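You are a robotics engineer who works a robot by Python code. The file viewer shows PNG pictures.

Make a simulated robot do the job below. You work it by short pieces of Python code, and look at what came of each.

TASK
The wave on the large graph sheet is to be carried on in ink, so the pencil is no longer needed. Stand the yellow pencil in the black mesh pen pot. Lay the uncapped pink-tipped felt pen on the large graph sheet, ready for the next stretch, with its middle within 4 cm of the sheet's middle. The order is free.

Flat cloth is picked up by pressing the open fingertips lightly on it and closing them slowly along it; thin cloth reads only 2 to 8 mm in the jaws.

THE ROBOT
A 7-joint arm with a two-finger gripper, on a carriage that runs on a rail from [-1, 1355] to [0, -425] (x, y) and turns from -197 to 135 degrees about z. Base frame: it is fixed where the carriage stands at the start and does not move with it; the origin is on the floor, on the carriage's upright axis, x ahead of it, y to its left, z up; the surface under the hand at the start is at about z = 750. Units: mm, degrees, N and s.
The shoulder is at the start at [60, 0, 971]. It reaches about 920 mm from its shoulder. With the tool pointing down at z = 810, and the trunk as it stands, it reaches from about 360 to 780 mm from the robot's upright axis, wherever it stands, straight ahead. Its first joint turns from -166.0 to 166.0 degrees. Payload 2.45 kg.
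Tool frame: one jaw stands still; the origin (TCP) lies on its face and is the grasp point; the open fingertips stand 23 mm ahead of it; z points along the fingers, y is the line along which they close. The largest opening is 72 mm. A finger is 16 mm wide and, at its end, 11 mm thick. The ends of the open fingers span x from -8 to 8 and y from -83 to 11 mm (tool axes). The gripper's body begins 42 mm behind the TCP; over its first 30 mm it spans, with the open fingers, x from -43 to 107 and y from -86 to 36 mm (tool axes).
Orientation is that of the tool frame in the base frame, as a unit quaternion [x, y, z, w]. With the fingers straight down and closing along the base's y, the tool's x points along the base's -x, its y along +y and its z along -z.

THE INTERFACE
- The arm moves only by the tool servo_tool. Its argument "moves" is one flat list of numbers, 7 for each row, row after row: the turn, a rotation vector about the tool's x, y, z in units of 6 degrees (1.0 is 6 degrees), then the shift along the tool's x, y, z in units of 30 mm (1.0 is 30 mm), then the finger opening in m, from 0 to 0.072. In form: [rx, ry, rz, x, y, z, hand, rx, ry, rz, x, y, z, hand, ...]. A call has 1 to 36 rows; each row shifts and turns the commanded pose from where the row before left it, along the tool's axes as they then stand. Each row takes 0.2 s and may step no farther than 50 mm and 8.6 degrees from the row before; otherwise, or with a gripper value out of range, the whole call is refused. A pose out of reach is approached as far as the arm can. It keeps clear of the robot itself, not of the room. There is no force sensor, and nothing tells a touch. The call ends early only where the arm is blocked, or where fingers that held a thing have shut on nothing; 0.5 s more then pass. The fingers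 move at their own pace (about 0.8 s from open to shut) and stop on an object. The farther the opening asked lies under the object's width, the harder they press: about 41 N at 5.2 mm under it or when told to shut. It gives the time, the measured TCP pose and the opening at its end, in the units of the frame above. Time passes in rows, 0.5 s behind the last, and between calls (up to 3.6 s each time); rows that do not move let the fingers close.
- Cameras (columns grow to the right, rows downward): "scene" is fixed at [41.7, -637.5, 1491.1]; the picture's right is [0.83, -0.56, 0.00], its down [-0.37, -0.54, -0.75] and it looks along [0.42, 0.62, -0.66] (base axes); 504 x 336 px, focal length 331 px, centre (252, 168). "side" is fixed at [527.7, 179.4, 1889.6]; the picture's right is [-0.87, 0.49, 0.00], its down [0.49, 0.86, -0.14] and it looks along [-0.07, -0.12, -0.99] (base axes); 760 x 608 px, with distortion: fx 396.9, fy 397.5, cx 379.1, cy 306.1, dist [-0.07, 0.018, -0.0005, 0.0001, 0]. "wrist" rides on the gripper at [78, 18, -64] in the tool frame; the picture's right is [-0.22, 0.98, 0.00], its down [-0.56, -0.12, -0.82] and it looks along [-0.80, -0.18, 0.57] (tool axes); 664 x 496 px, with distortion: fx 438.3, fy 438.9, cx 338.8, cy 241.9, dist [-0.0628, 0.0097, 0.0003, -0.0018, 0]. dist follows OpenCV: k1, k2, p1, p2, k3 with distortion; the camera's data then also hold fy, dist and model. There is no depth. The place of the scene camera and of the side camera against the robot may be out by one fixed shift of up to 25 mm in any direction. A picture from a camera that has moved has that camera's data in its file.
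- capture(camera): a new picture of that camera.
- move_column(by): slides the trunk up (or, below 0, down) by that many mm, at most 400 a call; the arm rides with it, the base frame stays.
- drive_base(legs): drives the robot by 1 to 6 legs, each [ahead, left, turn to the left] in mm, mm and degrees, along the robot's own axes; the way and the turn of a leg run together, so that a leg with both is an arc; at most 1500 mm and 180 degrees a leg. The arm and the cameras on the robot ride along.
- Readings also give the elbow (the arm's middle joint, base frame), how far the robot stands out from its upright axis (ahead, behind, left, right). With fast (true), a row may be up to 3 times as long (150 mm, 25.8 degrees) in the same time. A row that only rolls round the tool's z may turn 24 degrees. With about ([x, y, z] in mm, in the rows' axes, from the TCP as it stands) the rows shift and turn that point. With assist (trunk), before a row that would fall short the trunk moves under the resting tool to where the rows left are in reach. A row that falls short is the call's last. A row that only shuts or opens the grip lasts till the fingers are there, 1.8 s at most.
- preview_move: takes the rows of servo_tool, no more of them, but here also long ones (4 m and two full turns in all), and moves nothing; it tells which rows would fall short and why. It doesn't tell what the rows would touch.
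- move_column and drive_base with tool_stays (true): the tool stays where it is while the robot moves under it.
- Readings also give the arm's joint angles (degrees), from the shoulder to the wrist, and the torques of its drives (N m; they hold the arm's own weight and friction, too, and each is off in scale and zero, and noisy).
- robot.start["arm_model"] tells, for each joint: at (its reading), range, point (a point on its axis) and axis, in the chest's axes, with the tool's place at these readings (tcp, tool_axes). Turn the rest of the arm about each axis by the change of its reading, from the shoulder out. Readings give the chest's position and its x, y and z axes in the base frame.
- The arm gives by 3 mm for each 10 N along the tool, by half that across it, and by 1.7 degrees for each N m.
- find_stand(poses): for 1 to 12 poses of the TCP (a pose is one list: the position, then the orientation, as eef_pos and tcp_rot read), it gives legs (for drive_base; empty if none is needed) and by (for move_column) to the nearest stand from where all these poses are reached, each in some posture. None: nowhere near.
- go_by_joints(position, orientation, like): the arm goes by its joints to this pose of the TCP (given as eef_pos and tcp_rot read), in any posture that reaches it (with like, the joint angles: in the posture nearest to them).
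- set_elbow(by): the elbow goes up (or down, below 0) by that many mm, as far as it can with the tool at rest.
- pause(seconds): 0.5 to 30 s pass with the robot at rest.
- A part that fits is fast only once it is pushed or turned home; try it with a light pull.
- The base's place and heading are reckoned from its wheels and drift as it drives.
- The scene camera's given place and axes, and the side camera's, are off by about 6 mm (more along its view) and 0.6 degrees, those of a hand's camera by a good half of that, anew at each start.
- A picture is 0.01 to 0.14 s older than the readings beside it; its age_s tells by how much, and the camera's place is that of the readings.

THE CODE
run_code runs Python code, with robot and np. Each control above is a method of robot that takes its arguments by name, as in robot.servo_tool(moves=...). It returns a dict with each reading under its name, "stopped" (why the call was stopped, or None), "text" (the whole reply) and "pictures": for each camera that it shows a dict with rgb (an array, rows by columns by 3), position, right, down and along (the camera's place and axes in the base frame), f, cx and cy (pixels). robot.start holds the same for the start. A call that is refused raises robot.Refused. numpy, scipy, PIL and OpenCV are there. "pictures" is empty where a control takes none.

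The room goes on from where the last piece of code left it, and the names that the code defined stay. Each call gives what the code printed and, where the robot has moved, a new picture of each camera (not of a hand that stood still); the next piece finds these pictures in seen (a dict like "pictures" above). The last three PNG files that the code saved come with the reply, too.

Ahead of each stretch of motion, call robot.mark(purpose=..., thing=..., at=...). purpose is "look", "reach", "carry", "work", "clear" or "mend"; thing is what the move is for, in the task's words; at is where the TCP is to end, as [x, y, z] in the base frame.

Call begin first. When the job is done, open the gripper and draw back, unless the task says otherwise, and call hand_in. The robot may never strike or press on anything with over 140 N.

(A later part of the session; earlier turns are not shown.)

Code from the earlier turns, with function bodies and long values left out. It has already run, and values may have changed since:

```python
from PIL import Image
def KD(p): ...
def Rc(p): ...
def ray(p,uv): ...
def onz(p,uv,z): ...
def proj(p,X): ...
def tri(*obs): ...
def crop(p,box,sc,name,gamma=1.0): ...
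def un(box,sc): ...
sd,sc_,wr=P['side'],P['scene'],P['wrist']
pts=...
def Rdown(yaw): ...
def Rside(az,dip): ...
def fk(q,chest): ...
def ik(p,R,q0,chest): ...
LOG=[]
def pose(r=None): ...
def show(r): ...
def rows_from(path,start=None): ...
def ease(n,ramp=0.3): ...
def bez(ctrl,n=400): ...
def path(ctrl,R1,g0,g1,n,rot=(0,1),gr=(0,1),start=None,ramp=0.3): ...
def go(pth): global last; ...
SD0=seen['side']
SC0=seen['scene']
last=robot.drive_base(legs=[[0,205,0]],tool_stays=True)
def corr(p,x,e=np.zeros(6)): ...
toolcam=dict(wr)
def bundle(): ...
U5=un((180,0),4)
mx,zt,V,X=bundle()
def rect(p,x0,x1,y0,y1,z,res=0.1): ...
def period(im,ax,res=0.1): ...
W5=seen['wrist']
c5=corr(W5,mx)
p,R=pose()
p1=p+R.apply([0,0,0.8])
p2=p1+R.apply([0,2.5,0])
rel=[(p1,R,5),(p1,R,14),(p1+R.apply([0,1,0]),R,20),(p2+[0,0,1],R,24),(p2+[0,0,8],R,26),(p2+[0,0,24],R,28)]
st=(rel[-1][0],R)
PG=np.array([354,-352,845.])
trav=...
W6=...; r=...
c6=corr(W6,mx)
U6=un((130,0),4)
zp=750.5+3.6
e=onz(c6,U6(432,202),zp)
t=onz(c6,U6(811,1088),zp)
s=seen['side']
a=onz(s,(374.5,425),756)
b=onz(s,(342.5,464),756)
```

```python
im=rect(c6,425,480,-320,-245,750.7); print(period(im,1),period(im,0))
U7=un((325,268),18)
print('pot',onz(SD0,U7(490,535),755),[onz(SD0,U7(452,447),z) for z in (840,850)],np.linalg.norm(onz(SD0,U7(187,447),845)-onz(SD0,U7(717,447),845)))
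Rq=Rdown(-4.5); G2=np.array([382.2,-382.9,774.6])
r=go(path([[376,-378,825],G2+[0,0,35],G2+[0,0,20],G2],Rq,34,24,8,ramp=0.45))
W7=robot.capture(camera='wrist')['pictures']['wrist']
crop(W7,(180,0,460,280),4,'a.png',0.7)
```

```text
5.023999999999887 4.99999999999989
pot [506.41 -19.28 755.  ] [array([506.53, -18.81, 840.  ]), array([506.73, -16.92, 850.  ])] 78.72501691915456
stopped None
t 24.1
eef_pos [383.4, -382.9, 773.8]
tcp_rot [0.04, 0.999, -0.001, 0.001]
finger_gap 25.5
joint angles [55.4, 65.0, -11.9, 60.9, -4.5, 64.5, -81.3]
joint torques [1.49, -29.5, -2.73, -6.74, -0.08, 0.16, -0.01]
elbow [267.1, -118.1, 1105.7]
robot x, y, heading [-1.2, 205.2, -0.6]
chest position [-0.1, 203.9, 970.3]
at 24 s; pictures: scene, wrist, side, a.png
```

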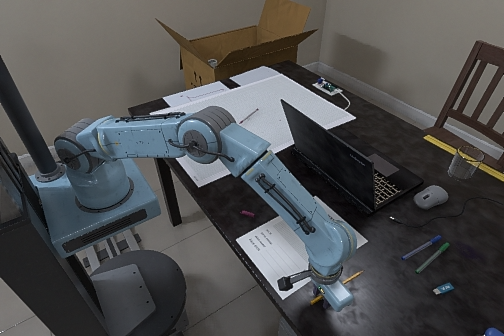

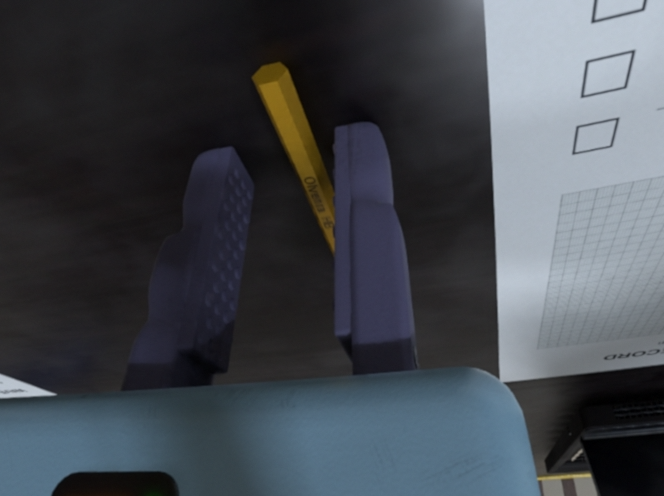

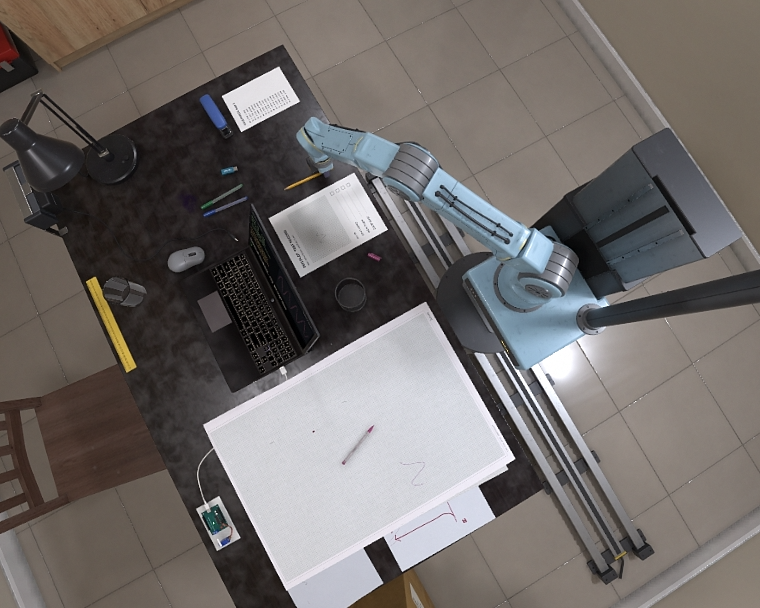

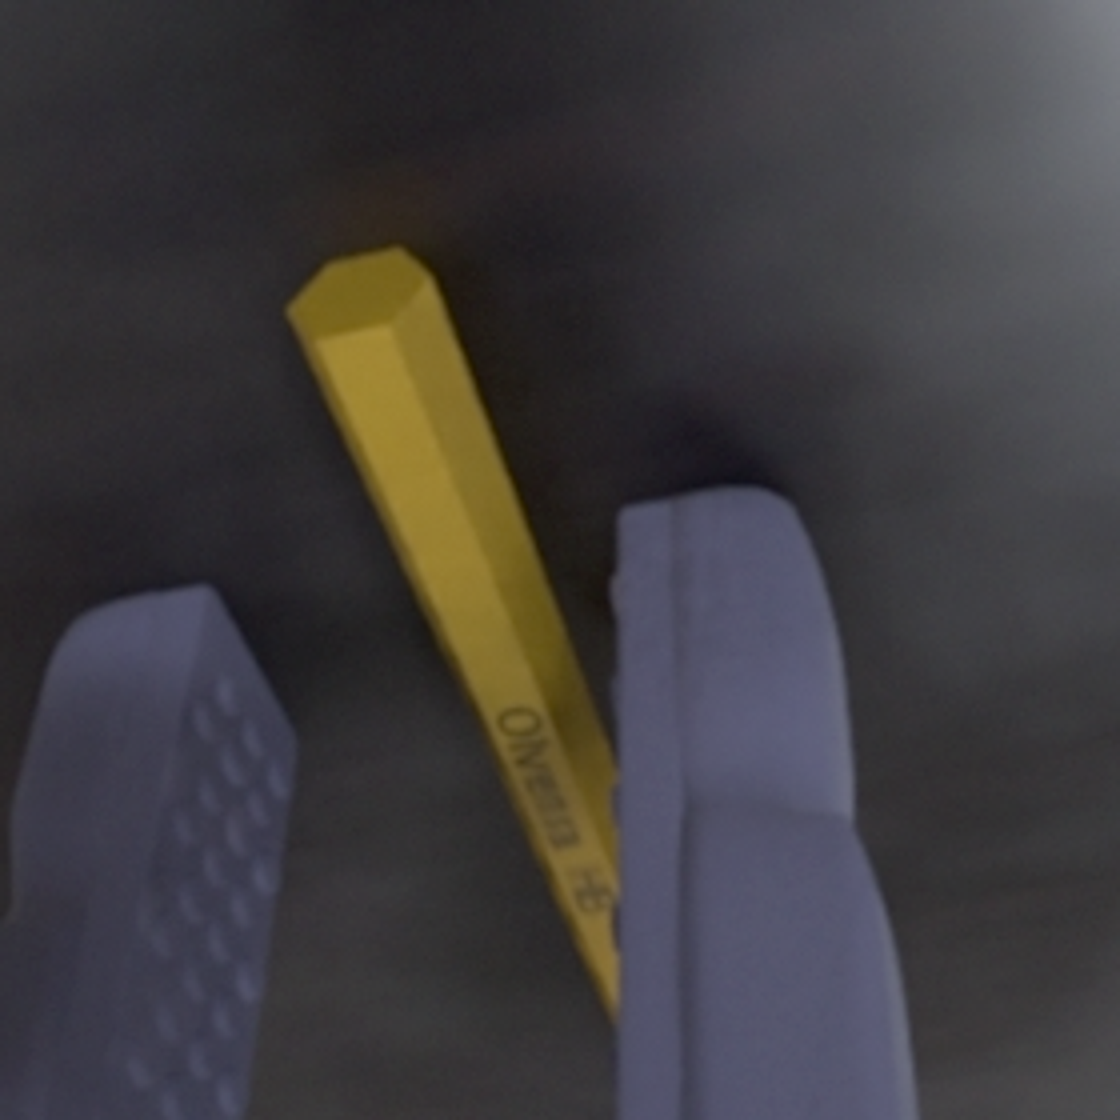

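```python
c7=corr(W7,mx);p,R=pose()
im=rect(c7,425,480,-320,-280,750.7); per=(period(im,1),period(im,0)); h=(c7['position'][2]-750.7)*5/np.mean(per)
tc=corr(toolcam,mx); tipgap=h-(23-tc['position'][2]); print(per,h,tc['position'],'tips above table',tipgap)
print(tri((c6,U6(432,202)),(c7,U5(360,292))))
if tipgap<2.0:
    g=p+R.apply([0,-1.5,0])
    r=go([(g,R,18),(g,R,12),(g,R,2),(g,R,2)])
    W8=robot.capture(camera='wrist')['pictures']['wrist']
    crop(W8,(180,0,460,280),4,'a.png',0.7)
```

```text
(np.float64(5.079999999999881), np.float64(5.08799999999988)) 83.84611126192495 [ 79.48  17.6  -63.06] tips above table -2.2108405868023198
(array([ 365.18, -397.02,  732.73]), [0.8, 0.8])
stopped None
t 25.3
eef_pos [382.7, -384.9, 773.3]
tcp_rot [0.04, 0.999, -0.001, 0.001]
finger_gap 7.9
joint angles [55.5, 65.2, -11.9, 60.4, -4.6, 64.9, -81.3]
joint torques [0.91, -29.77, -2.76, -7.19, -0.03, 0.19, -0.03]
elbow [269.0, -122.4, 1109.4]
robot x, y, heading [-1.2, 205.2, -0.6]
chest position [-0.1, 203.9, 970.3]
at 25 s; pictures: scene, wrist, side, a.png
```

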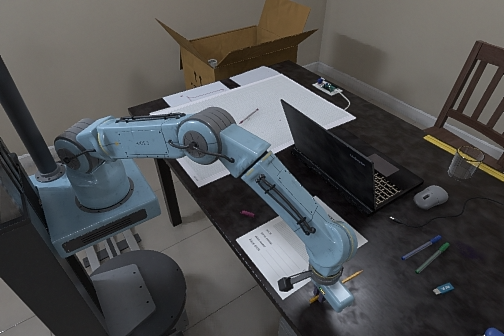

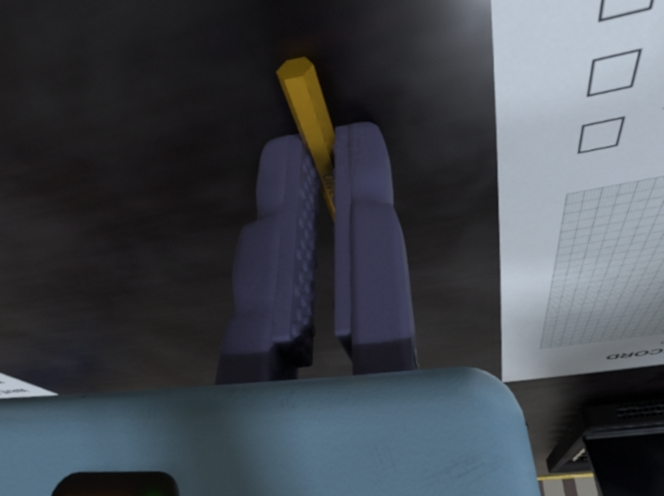

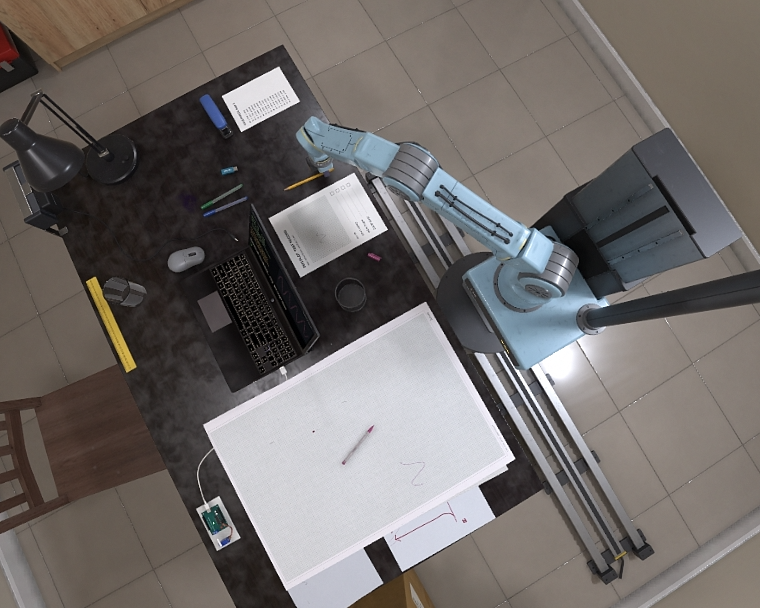

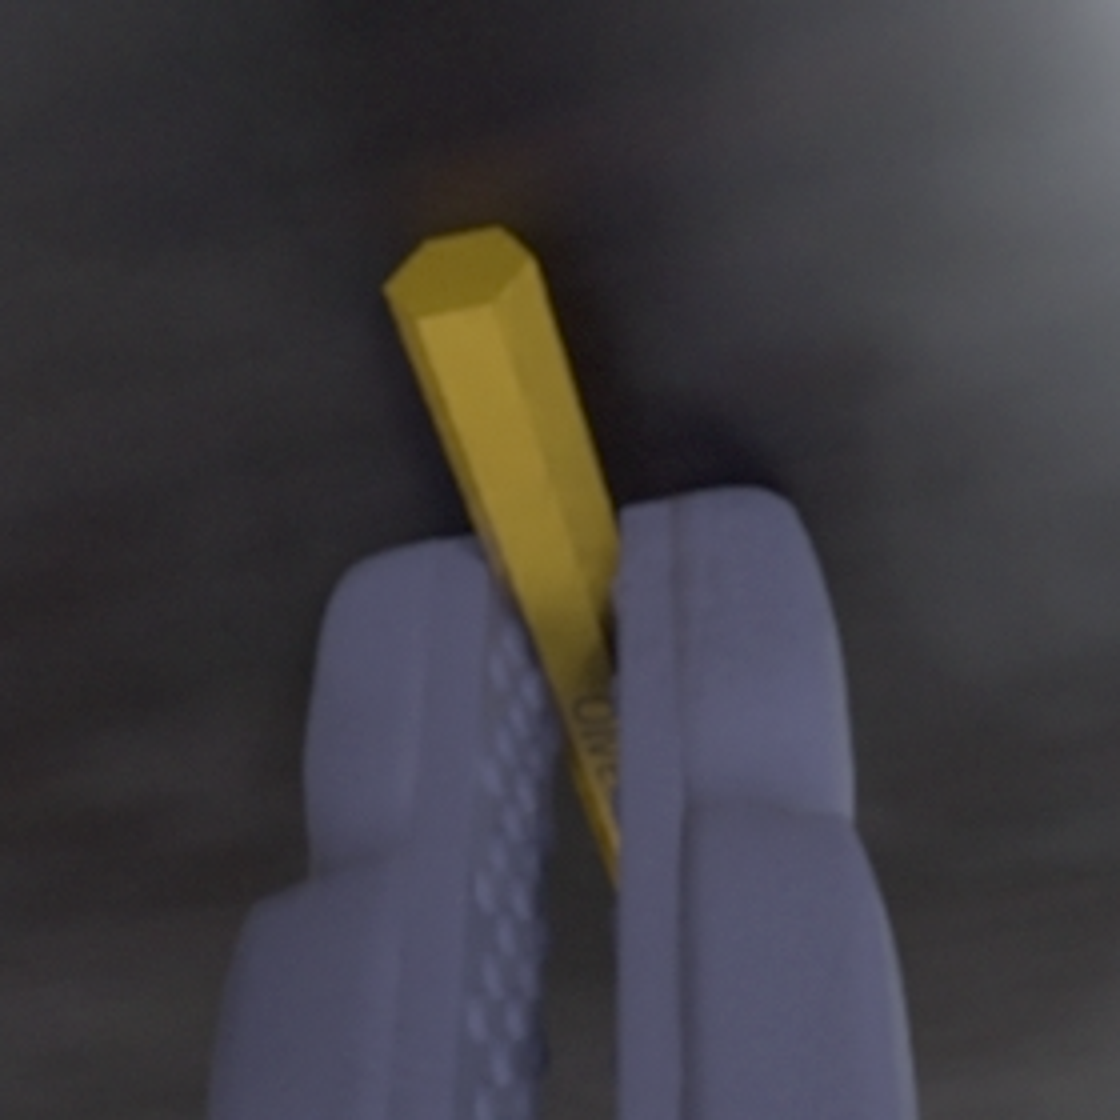

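```python
U8=un((235,140),14)
b=onz(SC0,U8(420,608),755); o,d=ray(SC0,U8(424,320)); s_=np.dot(b[:2]-o[:2],d[:2])/np.dot(d[:2],d[:2]); print('rim',b,o+s_*d)
POT=np.array([500.5,-3.]); TIP=np.array([-139,-4,19.5])
az=-68; Rf=Rside(az,28); fw=np.array([np.cos(np.radians(az)),np.sin(np.radians(az))])
PRE=np.r_[POT-8*fw,868]-Rf.apply(TIP); FIN=np.r_[POT-21*fw,756]-Rf.apply(TIP); print(PRE,FIN)
p,R=pose(); print(np.degrees((R.inv()*Rf).magnitude()))
carry=path([p+[0,0,130],[385,-330,1010],[440,-110,1060],PRE],Rf,2,2,26,rot=(.08,.97),ramp=0.22)
body=np.array([[x,y,z] for x in(-43,43) for y in(-86,36) for z in(-42,-112)])
q=np.array(last['joint angles']);ch=np.array(last['chest position'])
for pp,RR,g in carry:
    q,e=ik(pp,RR,q,ch);bb=pp+RR.apply(body)
    print(pp.round(),'tip',(pp+RR.apply(TIP)).round(),'body',bb[np.argmax(bb[:,0])].round(),'wrist',(pp+RR.apply([0,0,-181])).round(),q.round())
ins=path([FIN],Rf,2,2,7,start=(PRE,Rf))
print(robot.preview_move(moves=rows_from(carry+ins))['text'])
```

```text
rim [507.6  -25.49 755.  ] [506.57 -24.71 841.55]
[511.79 -41.62 999.88] [506.92 -29.57 887.88]
126.42971895642155
[ 383. -385.  778.] tip [ 521. -400.  759.] body [ 428. -352.  820.] wrist [ 382. -384.  959.] [ 60.  64.  -4.  60. -14.  65. -77.]
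[ 383. -385.  787.] tip [ 521. -400.  767.] body [ 428. -352.  829.] wrist [ 382. -384.  968.] [ 61.  64.  -1.  60. -17.  66. -75.]
[ 383. -384.  800.] tip [ 521. -399.  780.] body [ 428. -351.  842.] wrist [ 382. -384.  981.] [ 61.  62.  -0.  61. -18.  67. -75.]
[ 383. -382.  817.] tip [ 521. -396.  797.] body [ 429. -349.  928.] wrist [ 383. -381.  998.] [ 61.  61.  -0.  61. -19.  68. -76.]
[ 383. -379.  838.] tip [ 522. -382.  814.] body [ 431. -458.  953.] wrist [ 390. -368. 1019.] [ 60.  58.  -0.  64. -22.  67. -77.]
[ 384. -372.  861.] tip [ 521. -364.  832.] body [ 444. -440.  978.] wrist [ 396. -351. 1041.] [ 59.  54.  -0.  67. -25.  65. -78.]
[ 386. -363.  884.] tip [ 520. -344.  848.] body [ 456. -419. 1001.] wrist [ 402. -332. 1061.] [ 57.  51.  -0.  71. -29.  63. -79.]
[ 388. -352.  905.] tip [ 518. -322.  863.] body [ 467. -394. 1022.] wrist [ 408. -309. 1080.] [ 56.  47.  -0.  75. -33.  60. -80.]
[ 390. -338.  925.] tip [ 516. -299.  875.] body [ 478. -366. 1041.] wrist [ 413. -284. 1096.] [ 54.  44.  -0.  79. -36.  58. -80.]
[ 394. -322.  943.] tip [ 513. -274.  886.] body [ 488. -335. 1056.] wrist [ 417. -257. 1110.] [ 52.  40.  -0.  83. -40.  55. -79.]
[ 398. -305.  959.] tip [ 510. -249.  895.] body [ 497. -302. 1069.] wrist [ 421. -228. 1121.] [ 50.  37.  -0.  88. -45.  52. -78.]
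[ 403. -286.  973.] tip [ 506. -223.  902.] body [ 505. -268. 1078.] wrist [ 425. -198. 1130.] [ 47.  34.  -0.  92. -50.  50. -76.]
[ 408. -266.  985.] tip [ 503. -198.  906.] body [ 512. -233. 1085.] wrist [ 427. -168. 1137.] [ 45.  31.  -0.  96. -56.  48. -74.]
[ 414. -245.  996.] tip [ 499. -173.  910.] body [ 518. -197. 1089.] wrist [ 430. -137. 1141.] [ 42.  28.  -0. 100. -62.  47. -71.]
[ 421. -223. 1005.] tip [ 495. -149.  911.] body [ 523. -160. 1091.] wrist [ 431. -107. 1143.] [ 40.  26.  -0. 104. -68.  46. -68.]
[ 428. -201. 1012.] tip [ 492. -126.  912.] body [ 527. -125. 1091.] wrist [ 433.  -77. 1144.] [ 37.  23.  -0. 108. -74.  46. -65.]
[ 436. -179. 1017.] tip [ 488. -103.  911.] body [ 531. -140. 1039.] wrist [ 434.  -48. 1142.] [ 34.  22.  -0. 111. -81.  46. -63.]
[ 445. -156. 1021.] tip [485. -83. 909.] body [ 537. -108. 1037.] wrist [ 434.  -19. 1139.] [ 31.  20.  -0. 114. -88.  46. -60.]
[ 454. -134. 1023.] tip [483. -63. 905.] body [ 541.  -76. 1033.] wrist [ 435.    8. 1134.] [ 28.  19.   0. 117. -94.  47. -58.]
[ 465. -112. 1023.] tip [482. -46. 901.] body [ 546.  -46. 1026.] wrist [ 436.   33. 1127.] [  24.   19.    0.  119. -100.   49.  -57.]
[ 476.  -91. 1021.] tip [483. -30. 894.] body [ 551.  -64. 1089.] wrist [ 437.   57. 1118.] [  21.   19.    0.  121. -106.   50.  -55.]
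[ 487.  -73. 1016.] tip [484. -18. 887.] body [ 562.  -37. 1080.] wrist [ 439.   76. 1108.] [  19.   19.    0.  123. -111.   52.  -54.]
[ 496.  -59. 1011.] tip [486. -10. 880.] body [ 570.  -16. 1071.] wrist [ 441.   89. 1099.] [  17.   20.    0.  124. -115.   53.  -54.]
[ 504.  -50. 1006.] tip [489.  -4. 874.] body [ 577.   -2. 1064.] wrist [ 444.   98. 1091.] [  15.   21.    0.  124. -118.   54.  -53.]
[ 509.  -44. 1002.] tip [495.   2. 870.] body [ 582.    4. 1060.] wrist [ 449.  104. 1087.] [  14.   22.    0.  124. -118.   55.  -53.]
[ 512.  -42. 1000.] tip [498.   4. 868.] body [ 585.    6. 1058.] wrist [ 452.  107. 1085.] [  14.   22.    0.  123. -117.   55.  -53.]
every row is in reach
at 25 s; pictures: scene, wrist, side
```

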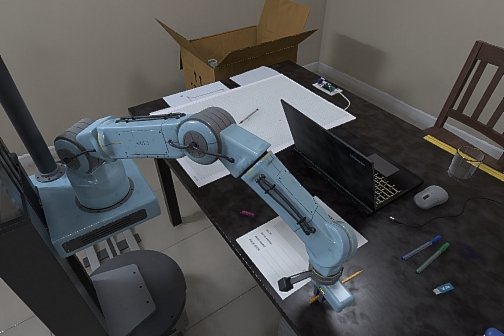

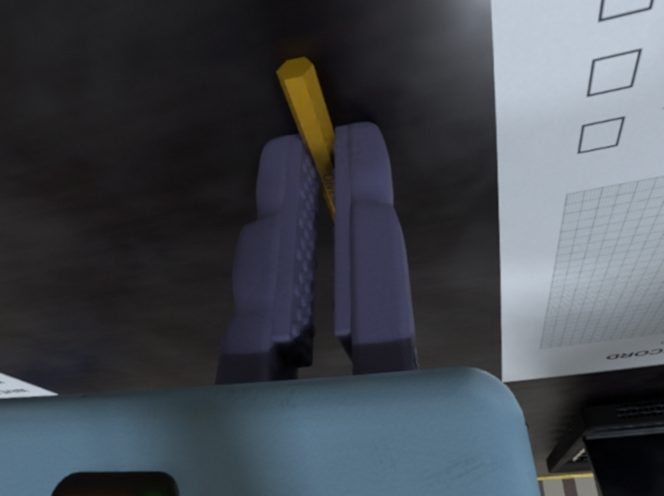

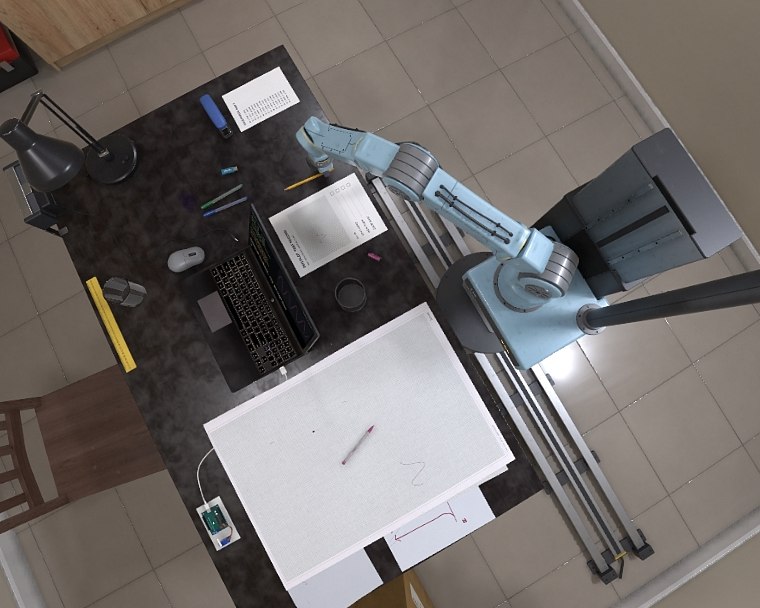

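```python
robot.mark(purpose='carry',thing='yellow pencil',at=FIN.round().tolist())
r=go(carry)
W9=robot.capture(camera='wrist')['pictures']['wrist']; SC9=robot.capture(camera='scene')['pictures']['scene']
crop(W9,(200,130,480,400),4,'a.png',0.6); crop(SC9,(200,40,340,210),6,'b.png',0.7)
```

```text
stopped stopped in row 9: the held thing left the tool; the commanded pose is now the measured one
t 27.4
eef_pos [388.3, -350.9, 905.3]
tcp_rot [-0.149, 0.979, -0.114, -0.074]
finger_gap 1.5
joint angles [46.6, 48.0, -16.0, 75.1, -17.3, 58.0, -88.6]
joint torques [1.15, -26.55, -3.19, -7.9, -0.21, 0.15, -0.06]
elbow [275.8, -41.5, 1216.7]
robot x, y, heading [-1.2, 205.1, -0.6]
chest position [-0.1, 203.7, 970.3]
at 28 s; pictures: scene, wrist, side, a.png, b.png
```

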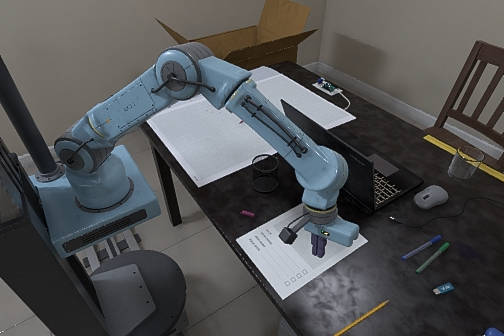

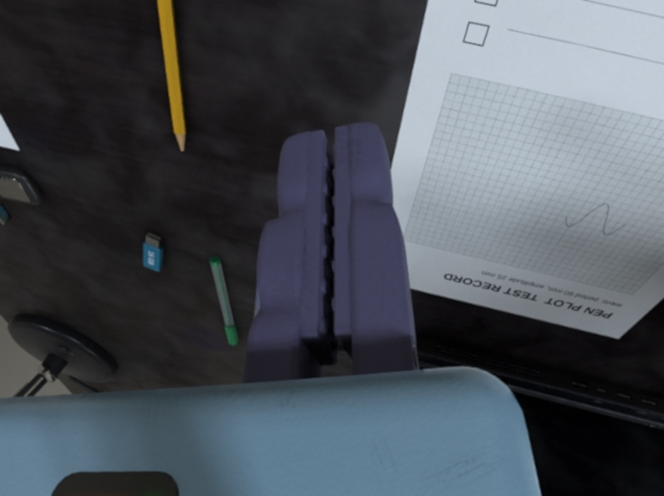

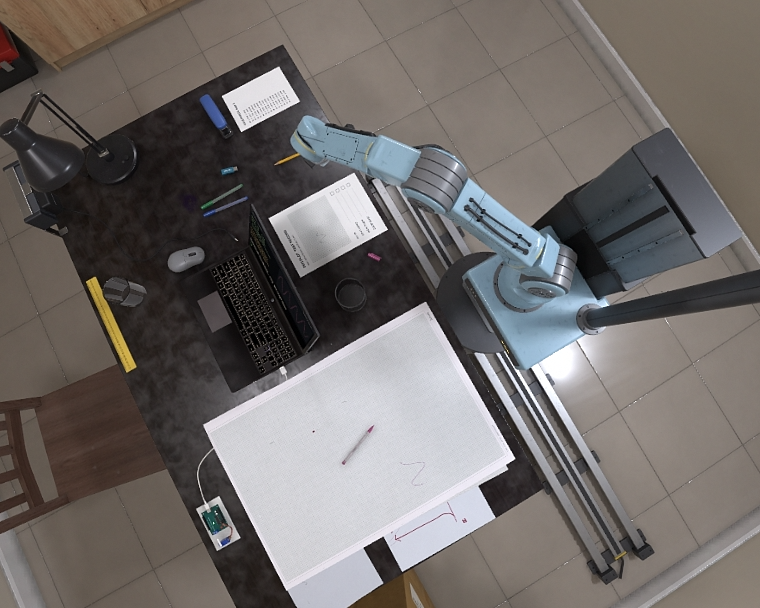

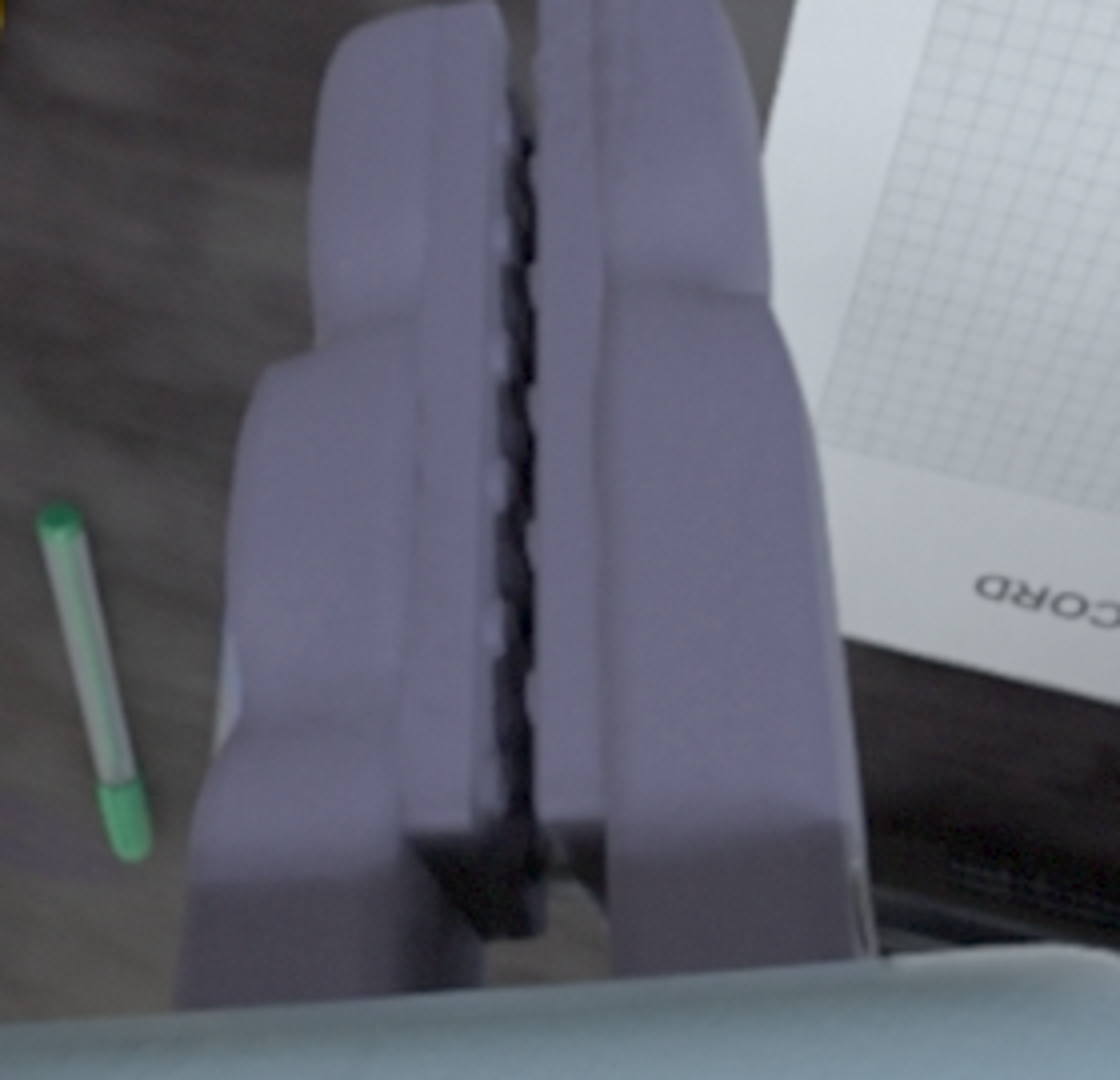

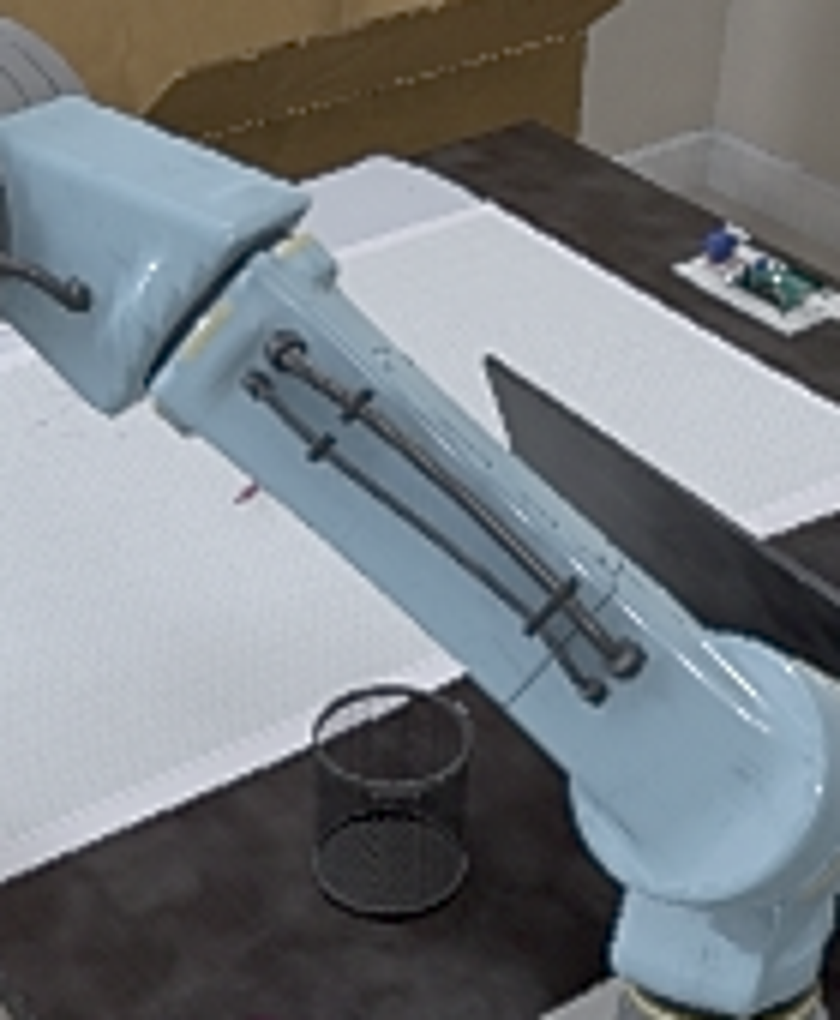

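```python
tc=corr(toolcam,mx)
def tool_end(uvL,uvR,w=8.24):
    o,a=ray(tc,uvL);_,b=ray(tc,uvR); A_=a/a[2];B_=b/b[2]; h=w/np.linalg.norm(A_-B_); return o+h*(A_+B_)/2
print('end before',tool_end(U5(287,312),U5(436,277)),'gripped',tool_end(U5(383,288),U5(538,260)))
for nm,(l,rr) in {'before':((287,312),(436,277)),'grip':((383,288),(538,260))}.items(): print(nm,onz(tc,U5(*l),19.5),onz(tc,U5(*rr),19.5))
c9=corr(W9,mx)
t=onz(c9,(182.5,152),754.1);m=onz(c9,(165,0),754.1);print(t,m,np.degrees(np.arctan2(*(t-m)[1::-1])))
print(onz(seen['side'],(274,165),754),onz(seen['scene'],(389,300),754))
print('eraser',[onz(SD0,uv,760)+[-6,15,0] for uv in [(314,124),(320,120),(331,133),(325,138)]])
crop(W9,(110,0,250,170),7,'a.png',0.7); crop(seen['side'],(190,60,400,240),5,'b.png',0.7)
Image.fromarray(np.hstack([W8['rgb'][40:400,190:430],W5['rgb'][40:400,190:430],W9['rgb'][40:400,190:430]])).resize((1800,900),Image.BICUBIC).save('c.png')
```

```text
end before [29.88 -7.71 17.16] gripped [29.87 -2.34 17.17]
before [ 28.33 -12.69  19.5 ] [28.54 -4.21 19.5 ]
grip [28.54 -7.16 19.5 ] [28.31  1.32 19.5 ]
[ 509.89 -486.56  754.1 ] [ 407.43 -478.95  754.1 ] -4.246986780488004
[ 516.54 -498.65  754.  ] [ 516.8  -505.97  754.  ]
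eraser [array([ 339.7, -540.8,  760. ]), array([ 316.98, -543.64,  760.  ]), array([ 308.2 , -486.96,  760.  ]), array([ 332.37, -481.23,  760.  ])]
at 28 s; pictures: a.png, b.png, c.png
```

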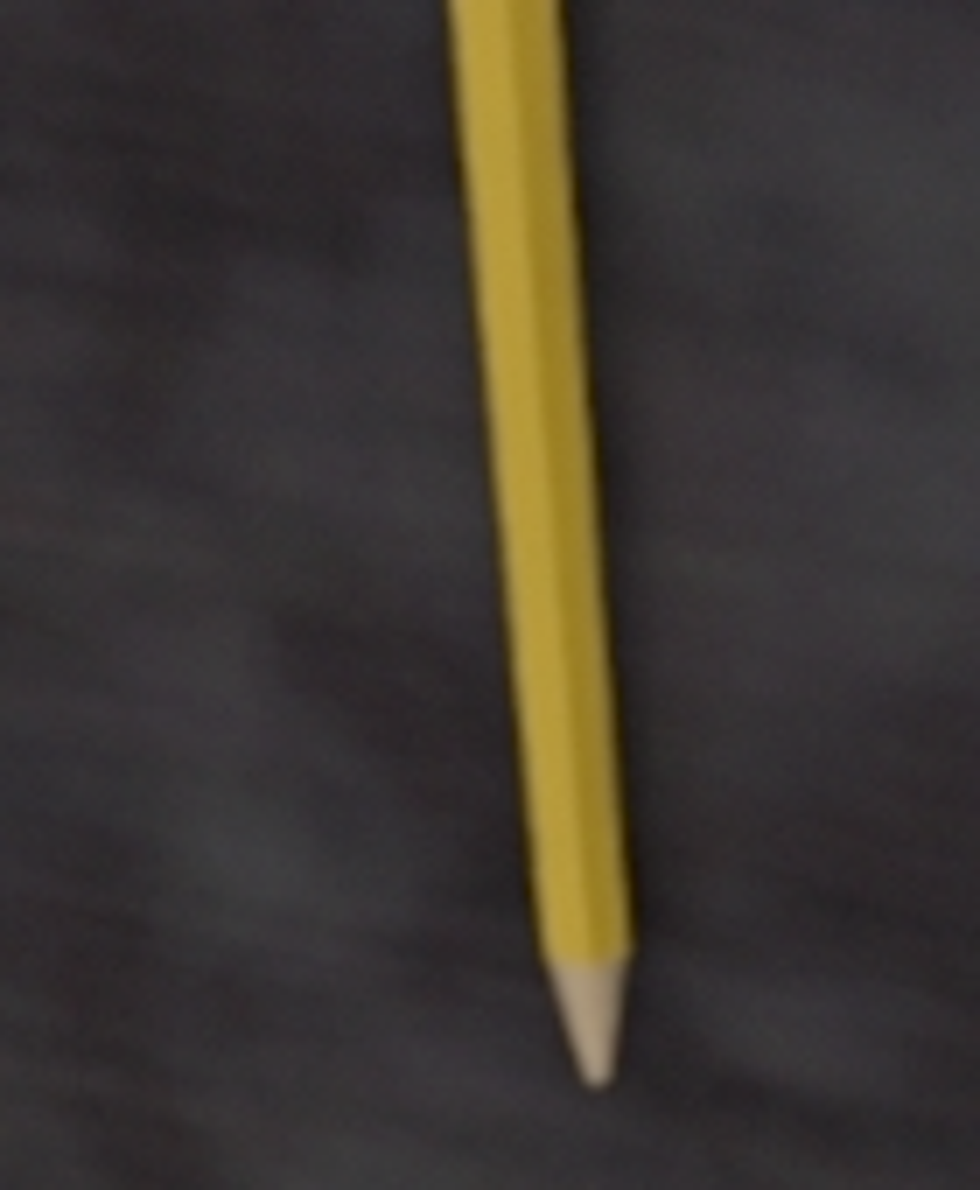

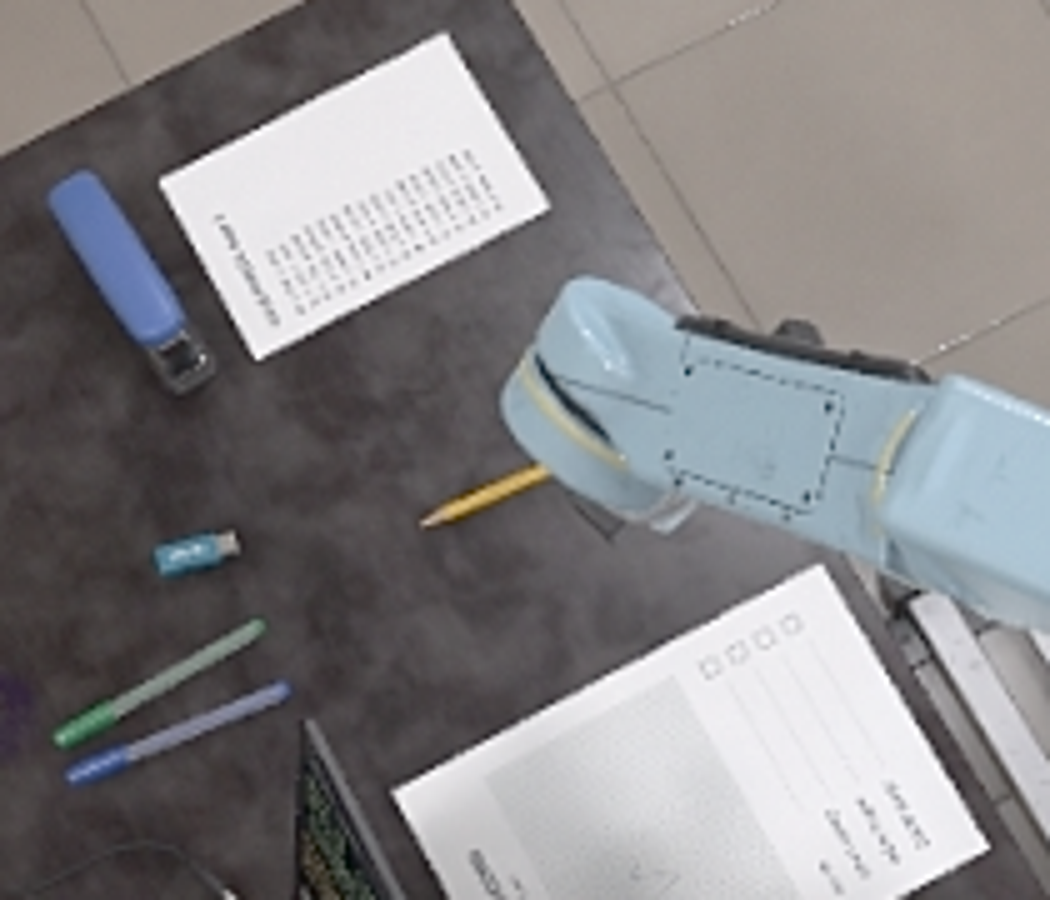

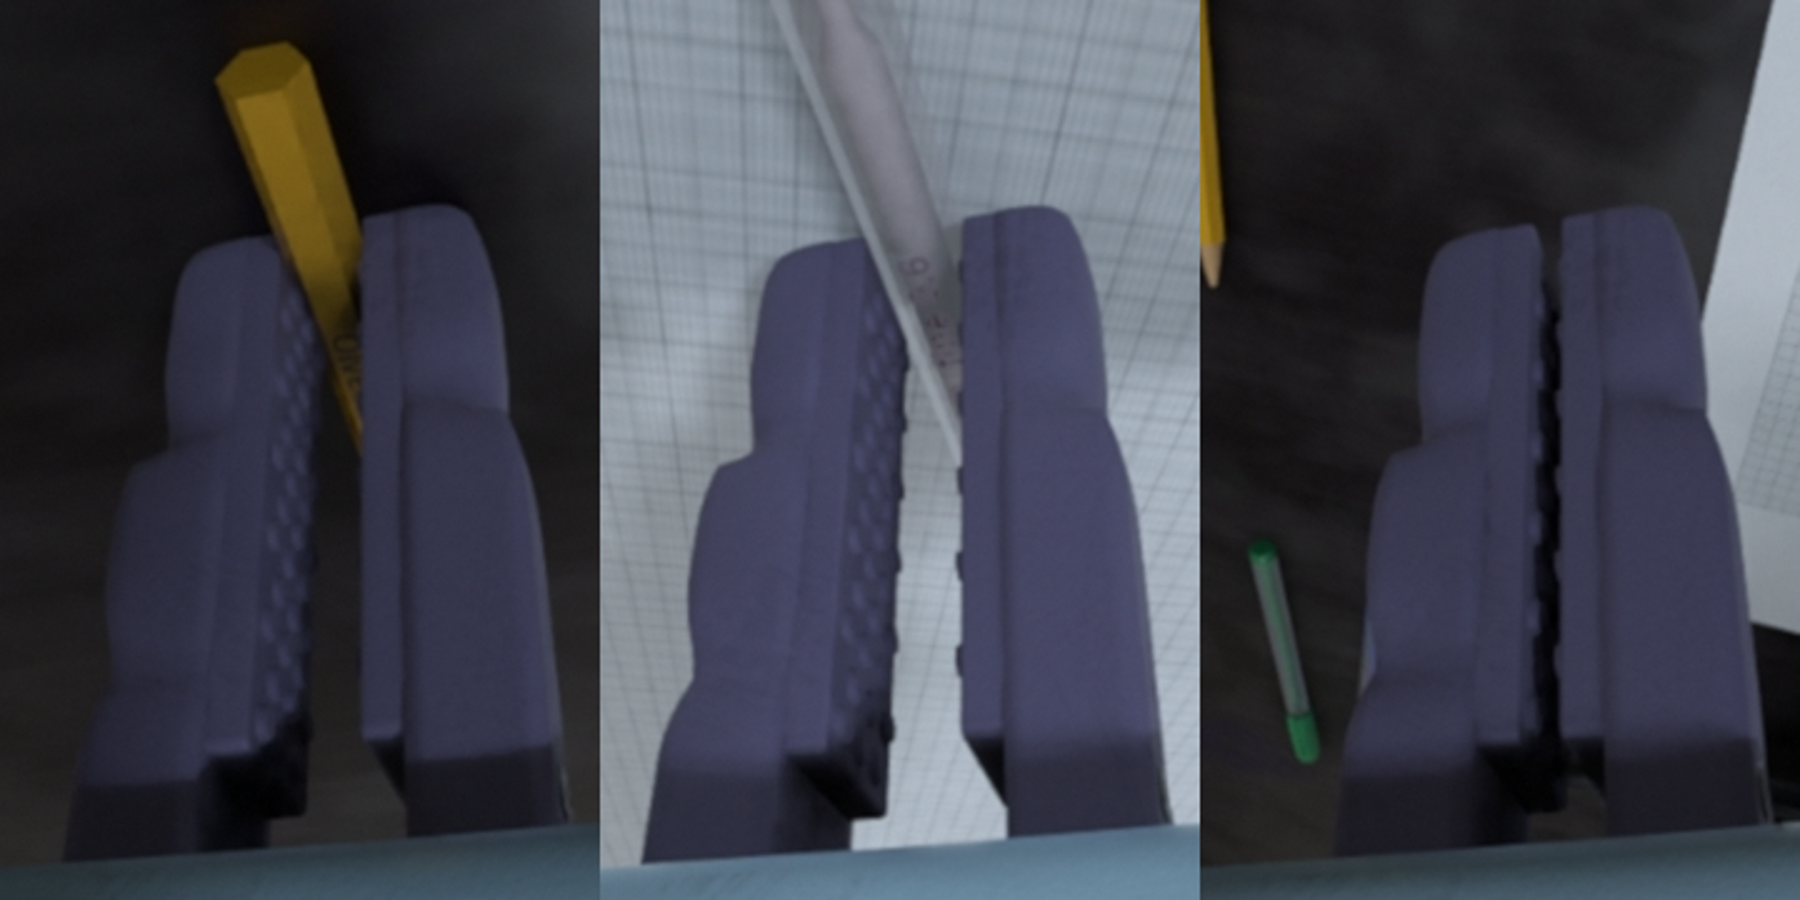

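```python
robot.mark(purpose='mend',thing='yellow pencil',at=[381,-470,773])
last=robot.drive_base(legs=[[0,-75,0]]); show(last)
r=go(path([[362,-455,835]],Rdown(-4.3),14,30,6,gr=(0,.6)))
W10=robot.capture(camera='wrist')['pictures']['wrist']
crop(W10,(130,0,430,300),4,'a.png',0.7)
```

```text
stopped None
t 29.3
eef_pos [386.8, -423.6, 906.2]
tcp_rot [-0.148, 0.98, -0.113, -0.074]
finger_gap 1.5
joint angles [46.6, 48.0, -15.9, 75.0, -17.3, 58.1, -88.6]
joint torques [1.01, -26.69, -3.14, -7.49, -0.16, 0.0, -0.04]
elbow [274.4, -115.0, 1212.2]
robot x, y, heading [0.2, 132.8, -0.4]
chest position [0.3, 131.9, 972.1]
stopped None
t 31.0
eef_pos [362.0, -455.2, 834.0]
tcp_rot [0.038, 0.999, -0.002, -0.003]
finger_gap 31.1
joint angles [56.6, 58.4, -12.0, 63.9, -7.5, 69.0, -84.1]
joint torques [0.67, -29.67, -2.69, -7.17, 0.04, 0.11, -0.03]
elbow [255.6, -178.0, 1150.3]
robot x, y, heading [0.2, 132.3, -0.4]
chest position [0.7, 131.4, 969.7]
at 31 s; pictures: scene, wrist, side, a.png
```

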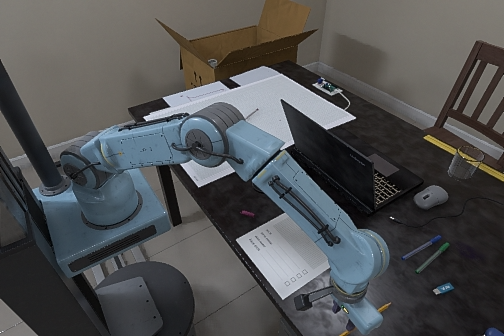

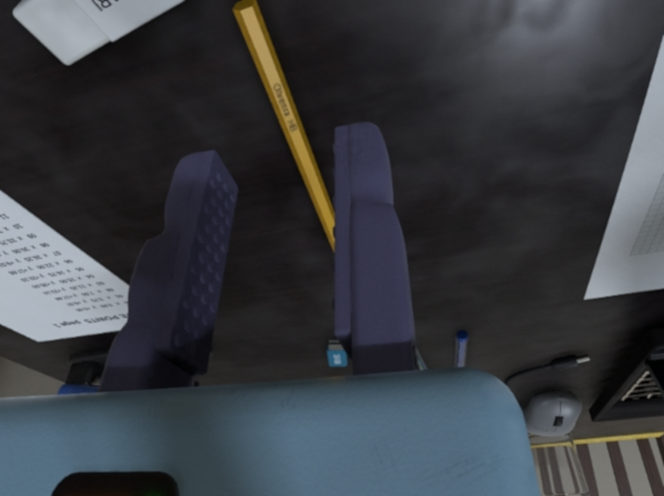

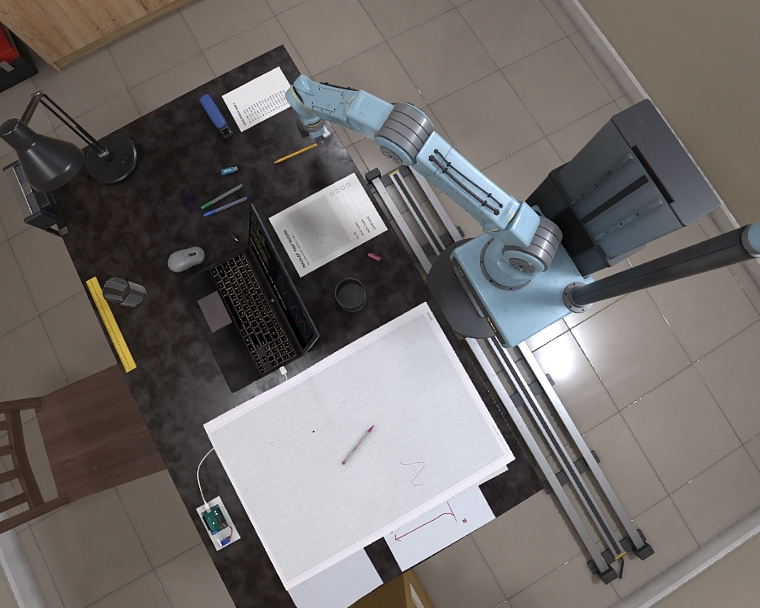

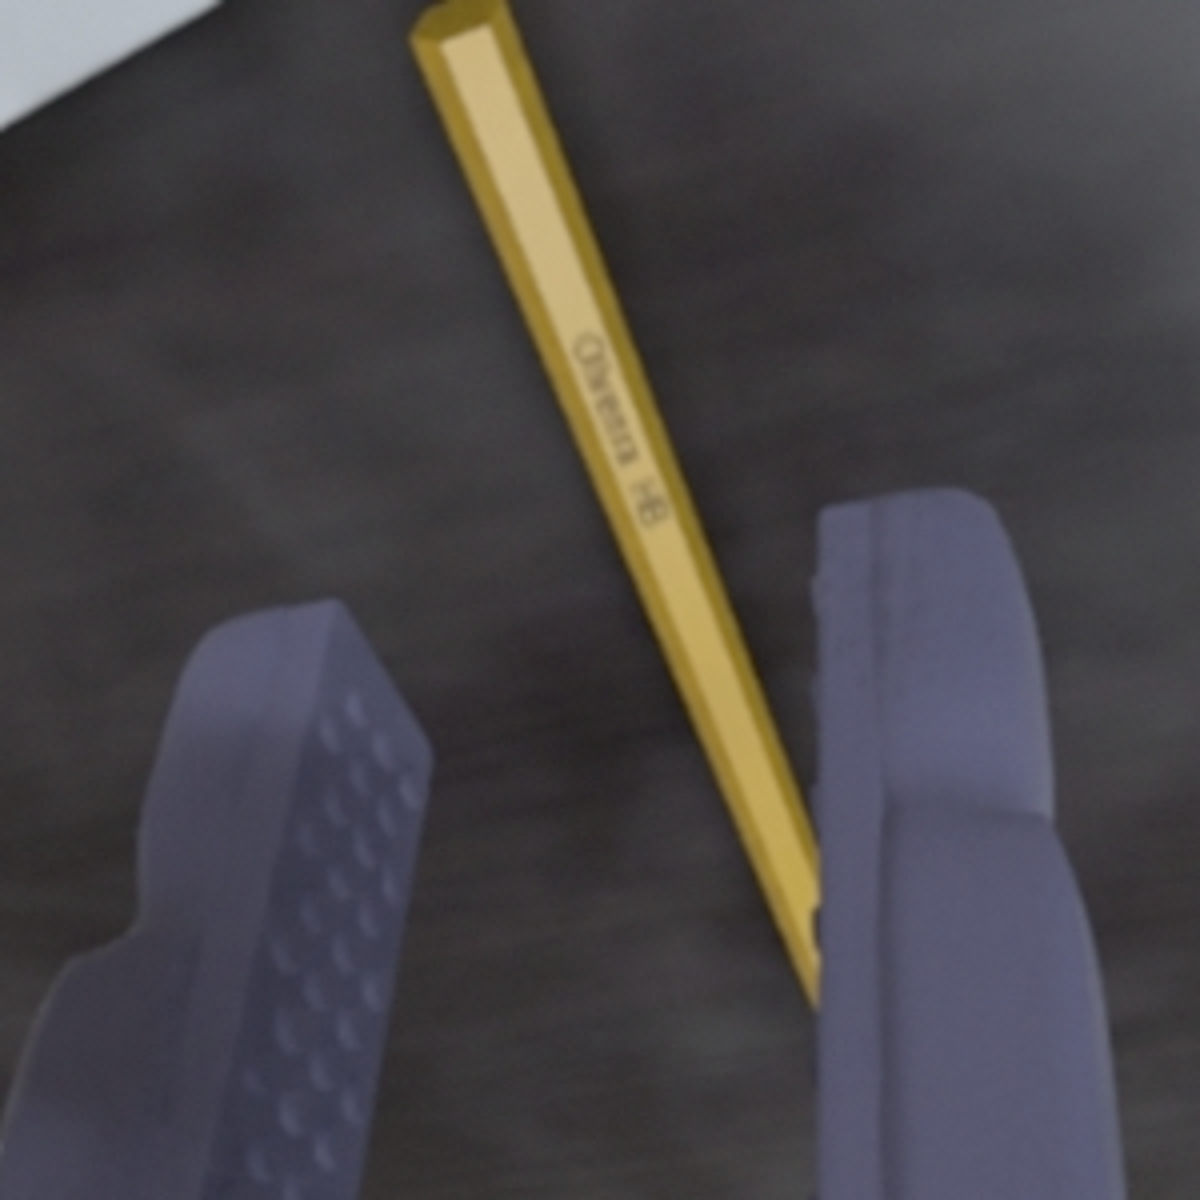

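```python
c10=corr(W10,mx);zp=753.6
e=onz(c10,U6(462,22),zp);t=onz(c10,U6(786,865),zp);d=(t-e)/np.linalg.norm(t-e);yaw=np.degrees(np.arctan2(d[1],d[0]));print(e,t,yaw)
print('form4',onz(c10,(584,299),750.2),onz(c6,(433,308.5),750.2))
Rq=Rdown(yaw);G3=e+d*40+Rq.apply([0,6.3,0]);G3[2]=771.5;print(G3)
r=go(path([G3+[-2,2,40],G3+[0,0,22],G3],Rq,30,22,8,ramp=0.5))
def load(r):
    q=r['joint angles'];T=r['joint torques'];return (T[1]-T[3])/np.sin(np.radians(q[1]))
print([round(load(x),1) for x in LOG])
W11=robot.capture(camera='wrist')['pictures']['wrist']
crop(W11,(180,0,460,280),4,'a.png',0.7)
```

```text
[ 341.56 -480.93  753.6 ] [ 453.73 -490.18  753.6 ] -4.711839021150439
form4 [ 605.19 -340.74  750.2 ] [ 604.56 -341.78  750.2 ]
[ 381.95 -477.94  771.5 ]
stopped None
t 33.0
eef_pos [381.5, -479.0, 773.6]
tcp_rot [0.04, 0.999, 0.0, 0.003]
finger_gap 21.4
joint angles [57.5, 68.6, -11.1, 52.3, -7.3, 70.6, -83.0]
joint torques [0.16, -28.89, -2.32, -6.69, 0.13, 0.06, -0.03]
elbow [263.5, -205.9, 1086.7]
robot x, y, heading [0.2, 132.4, -0.4]
chest position [0.6, 131.6, 969.8]
[np.float64(-26.3), np.float64(-24.6), np.float64(-24.9), np.float64(-24.9), np.float64(-25.2), np.float64(-25.5), np.float64(-25.1), np.float64(-24.9), np.float64(-25.1), np.float64(-26.4), np.float64(-23.8)]
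at 33 s; pictures: scene, wrist, side, a.png
```

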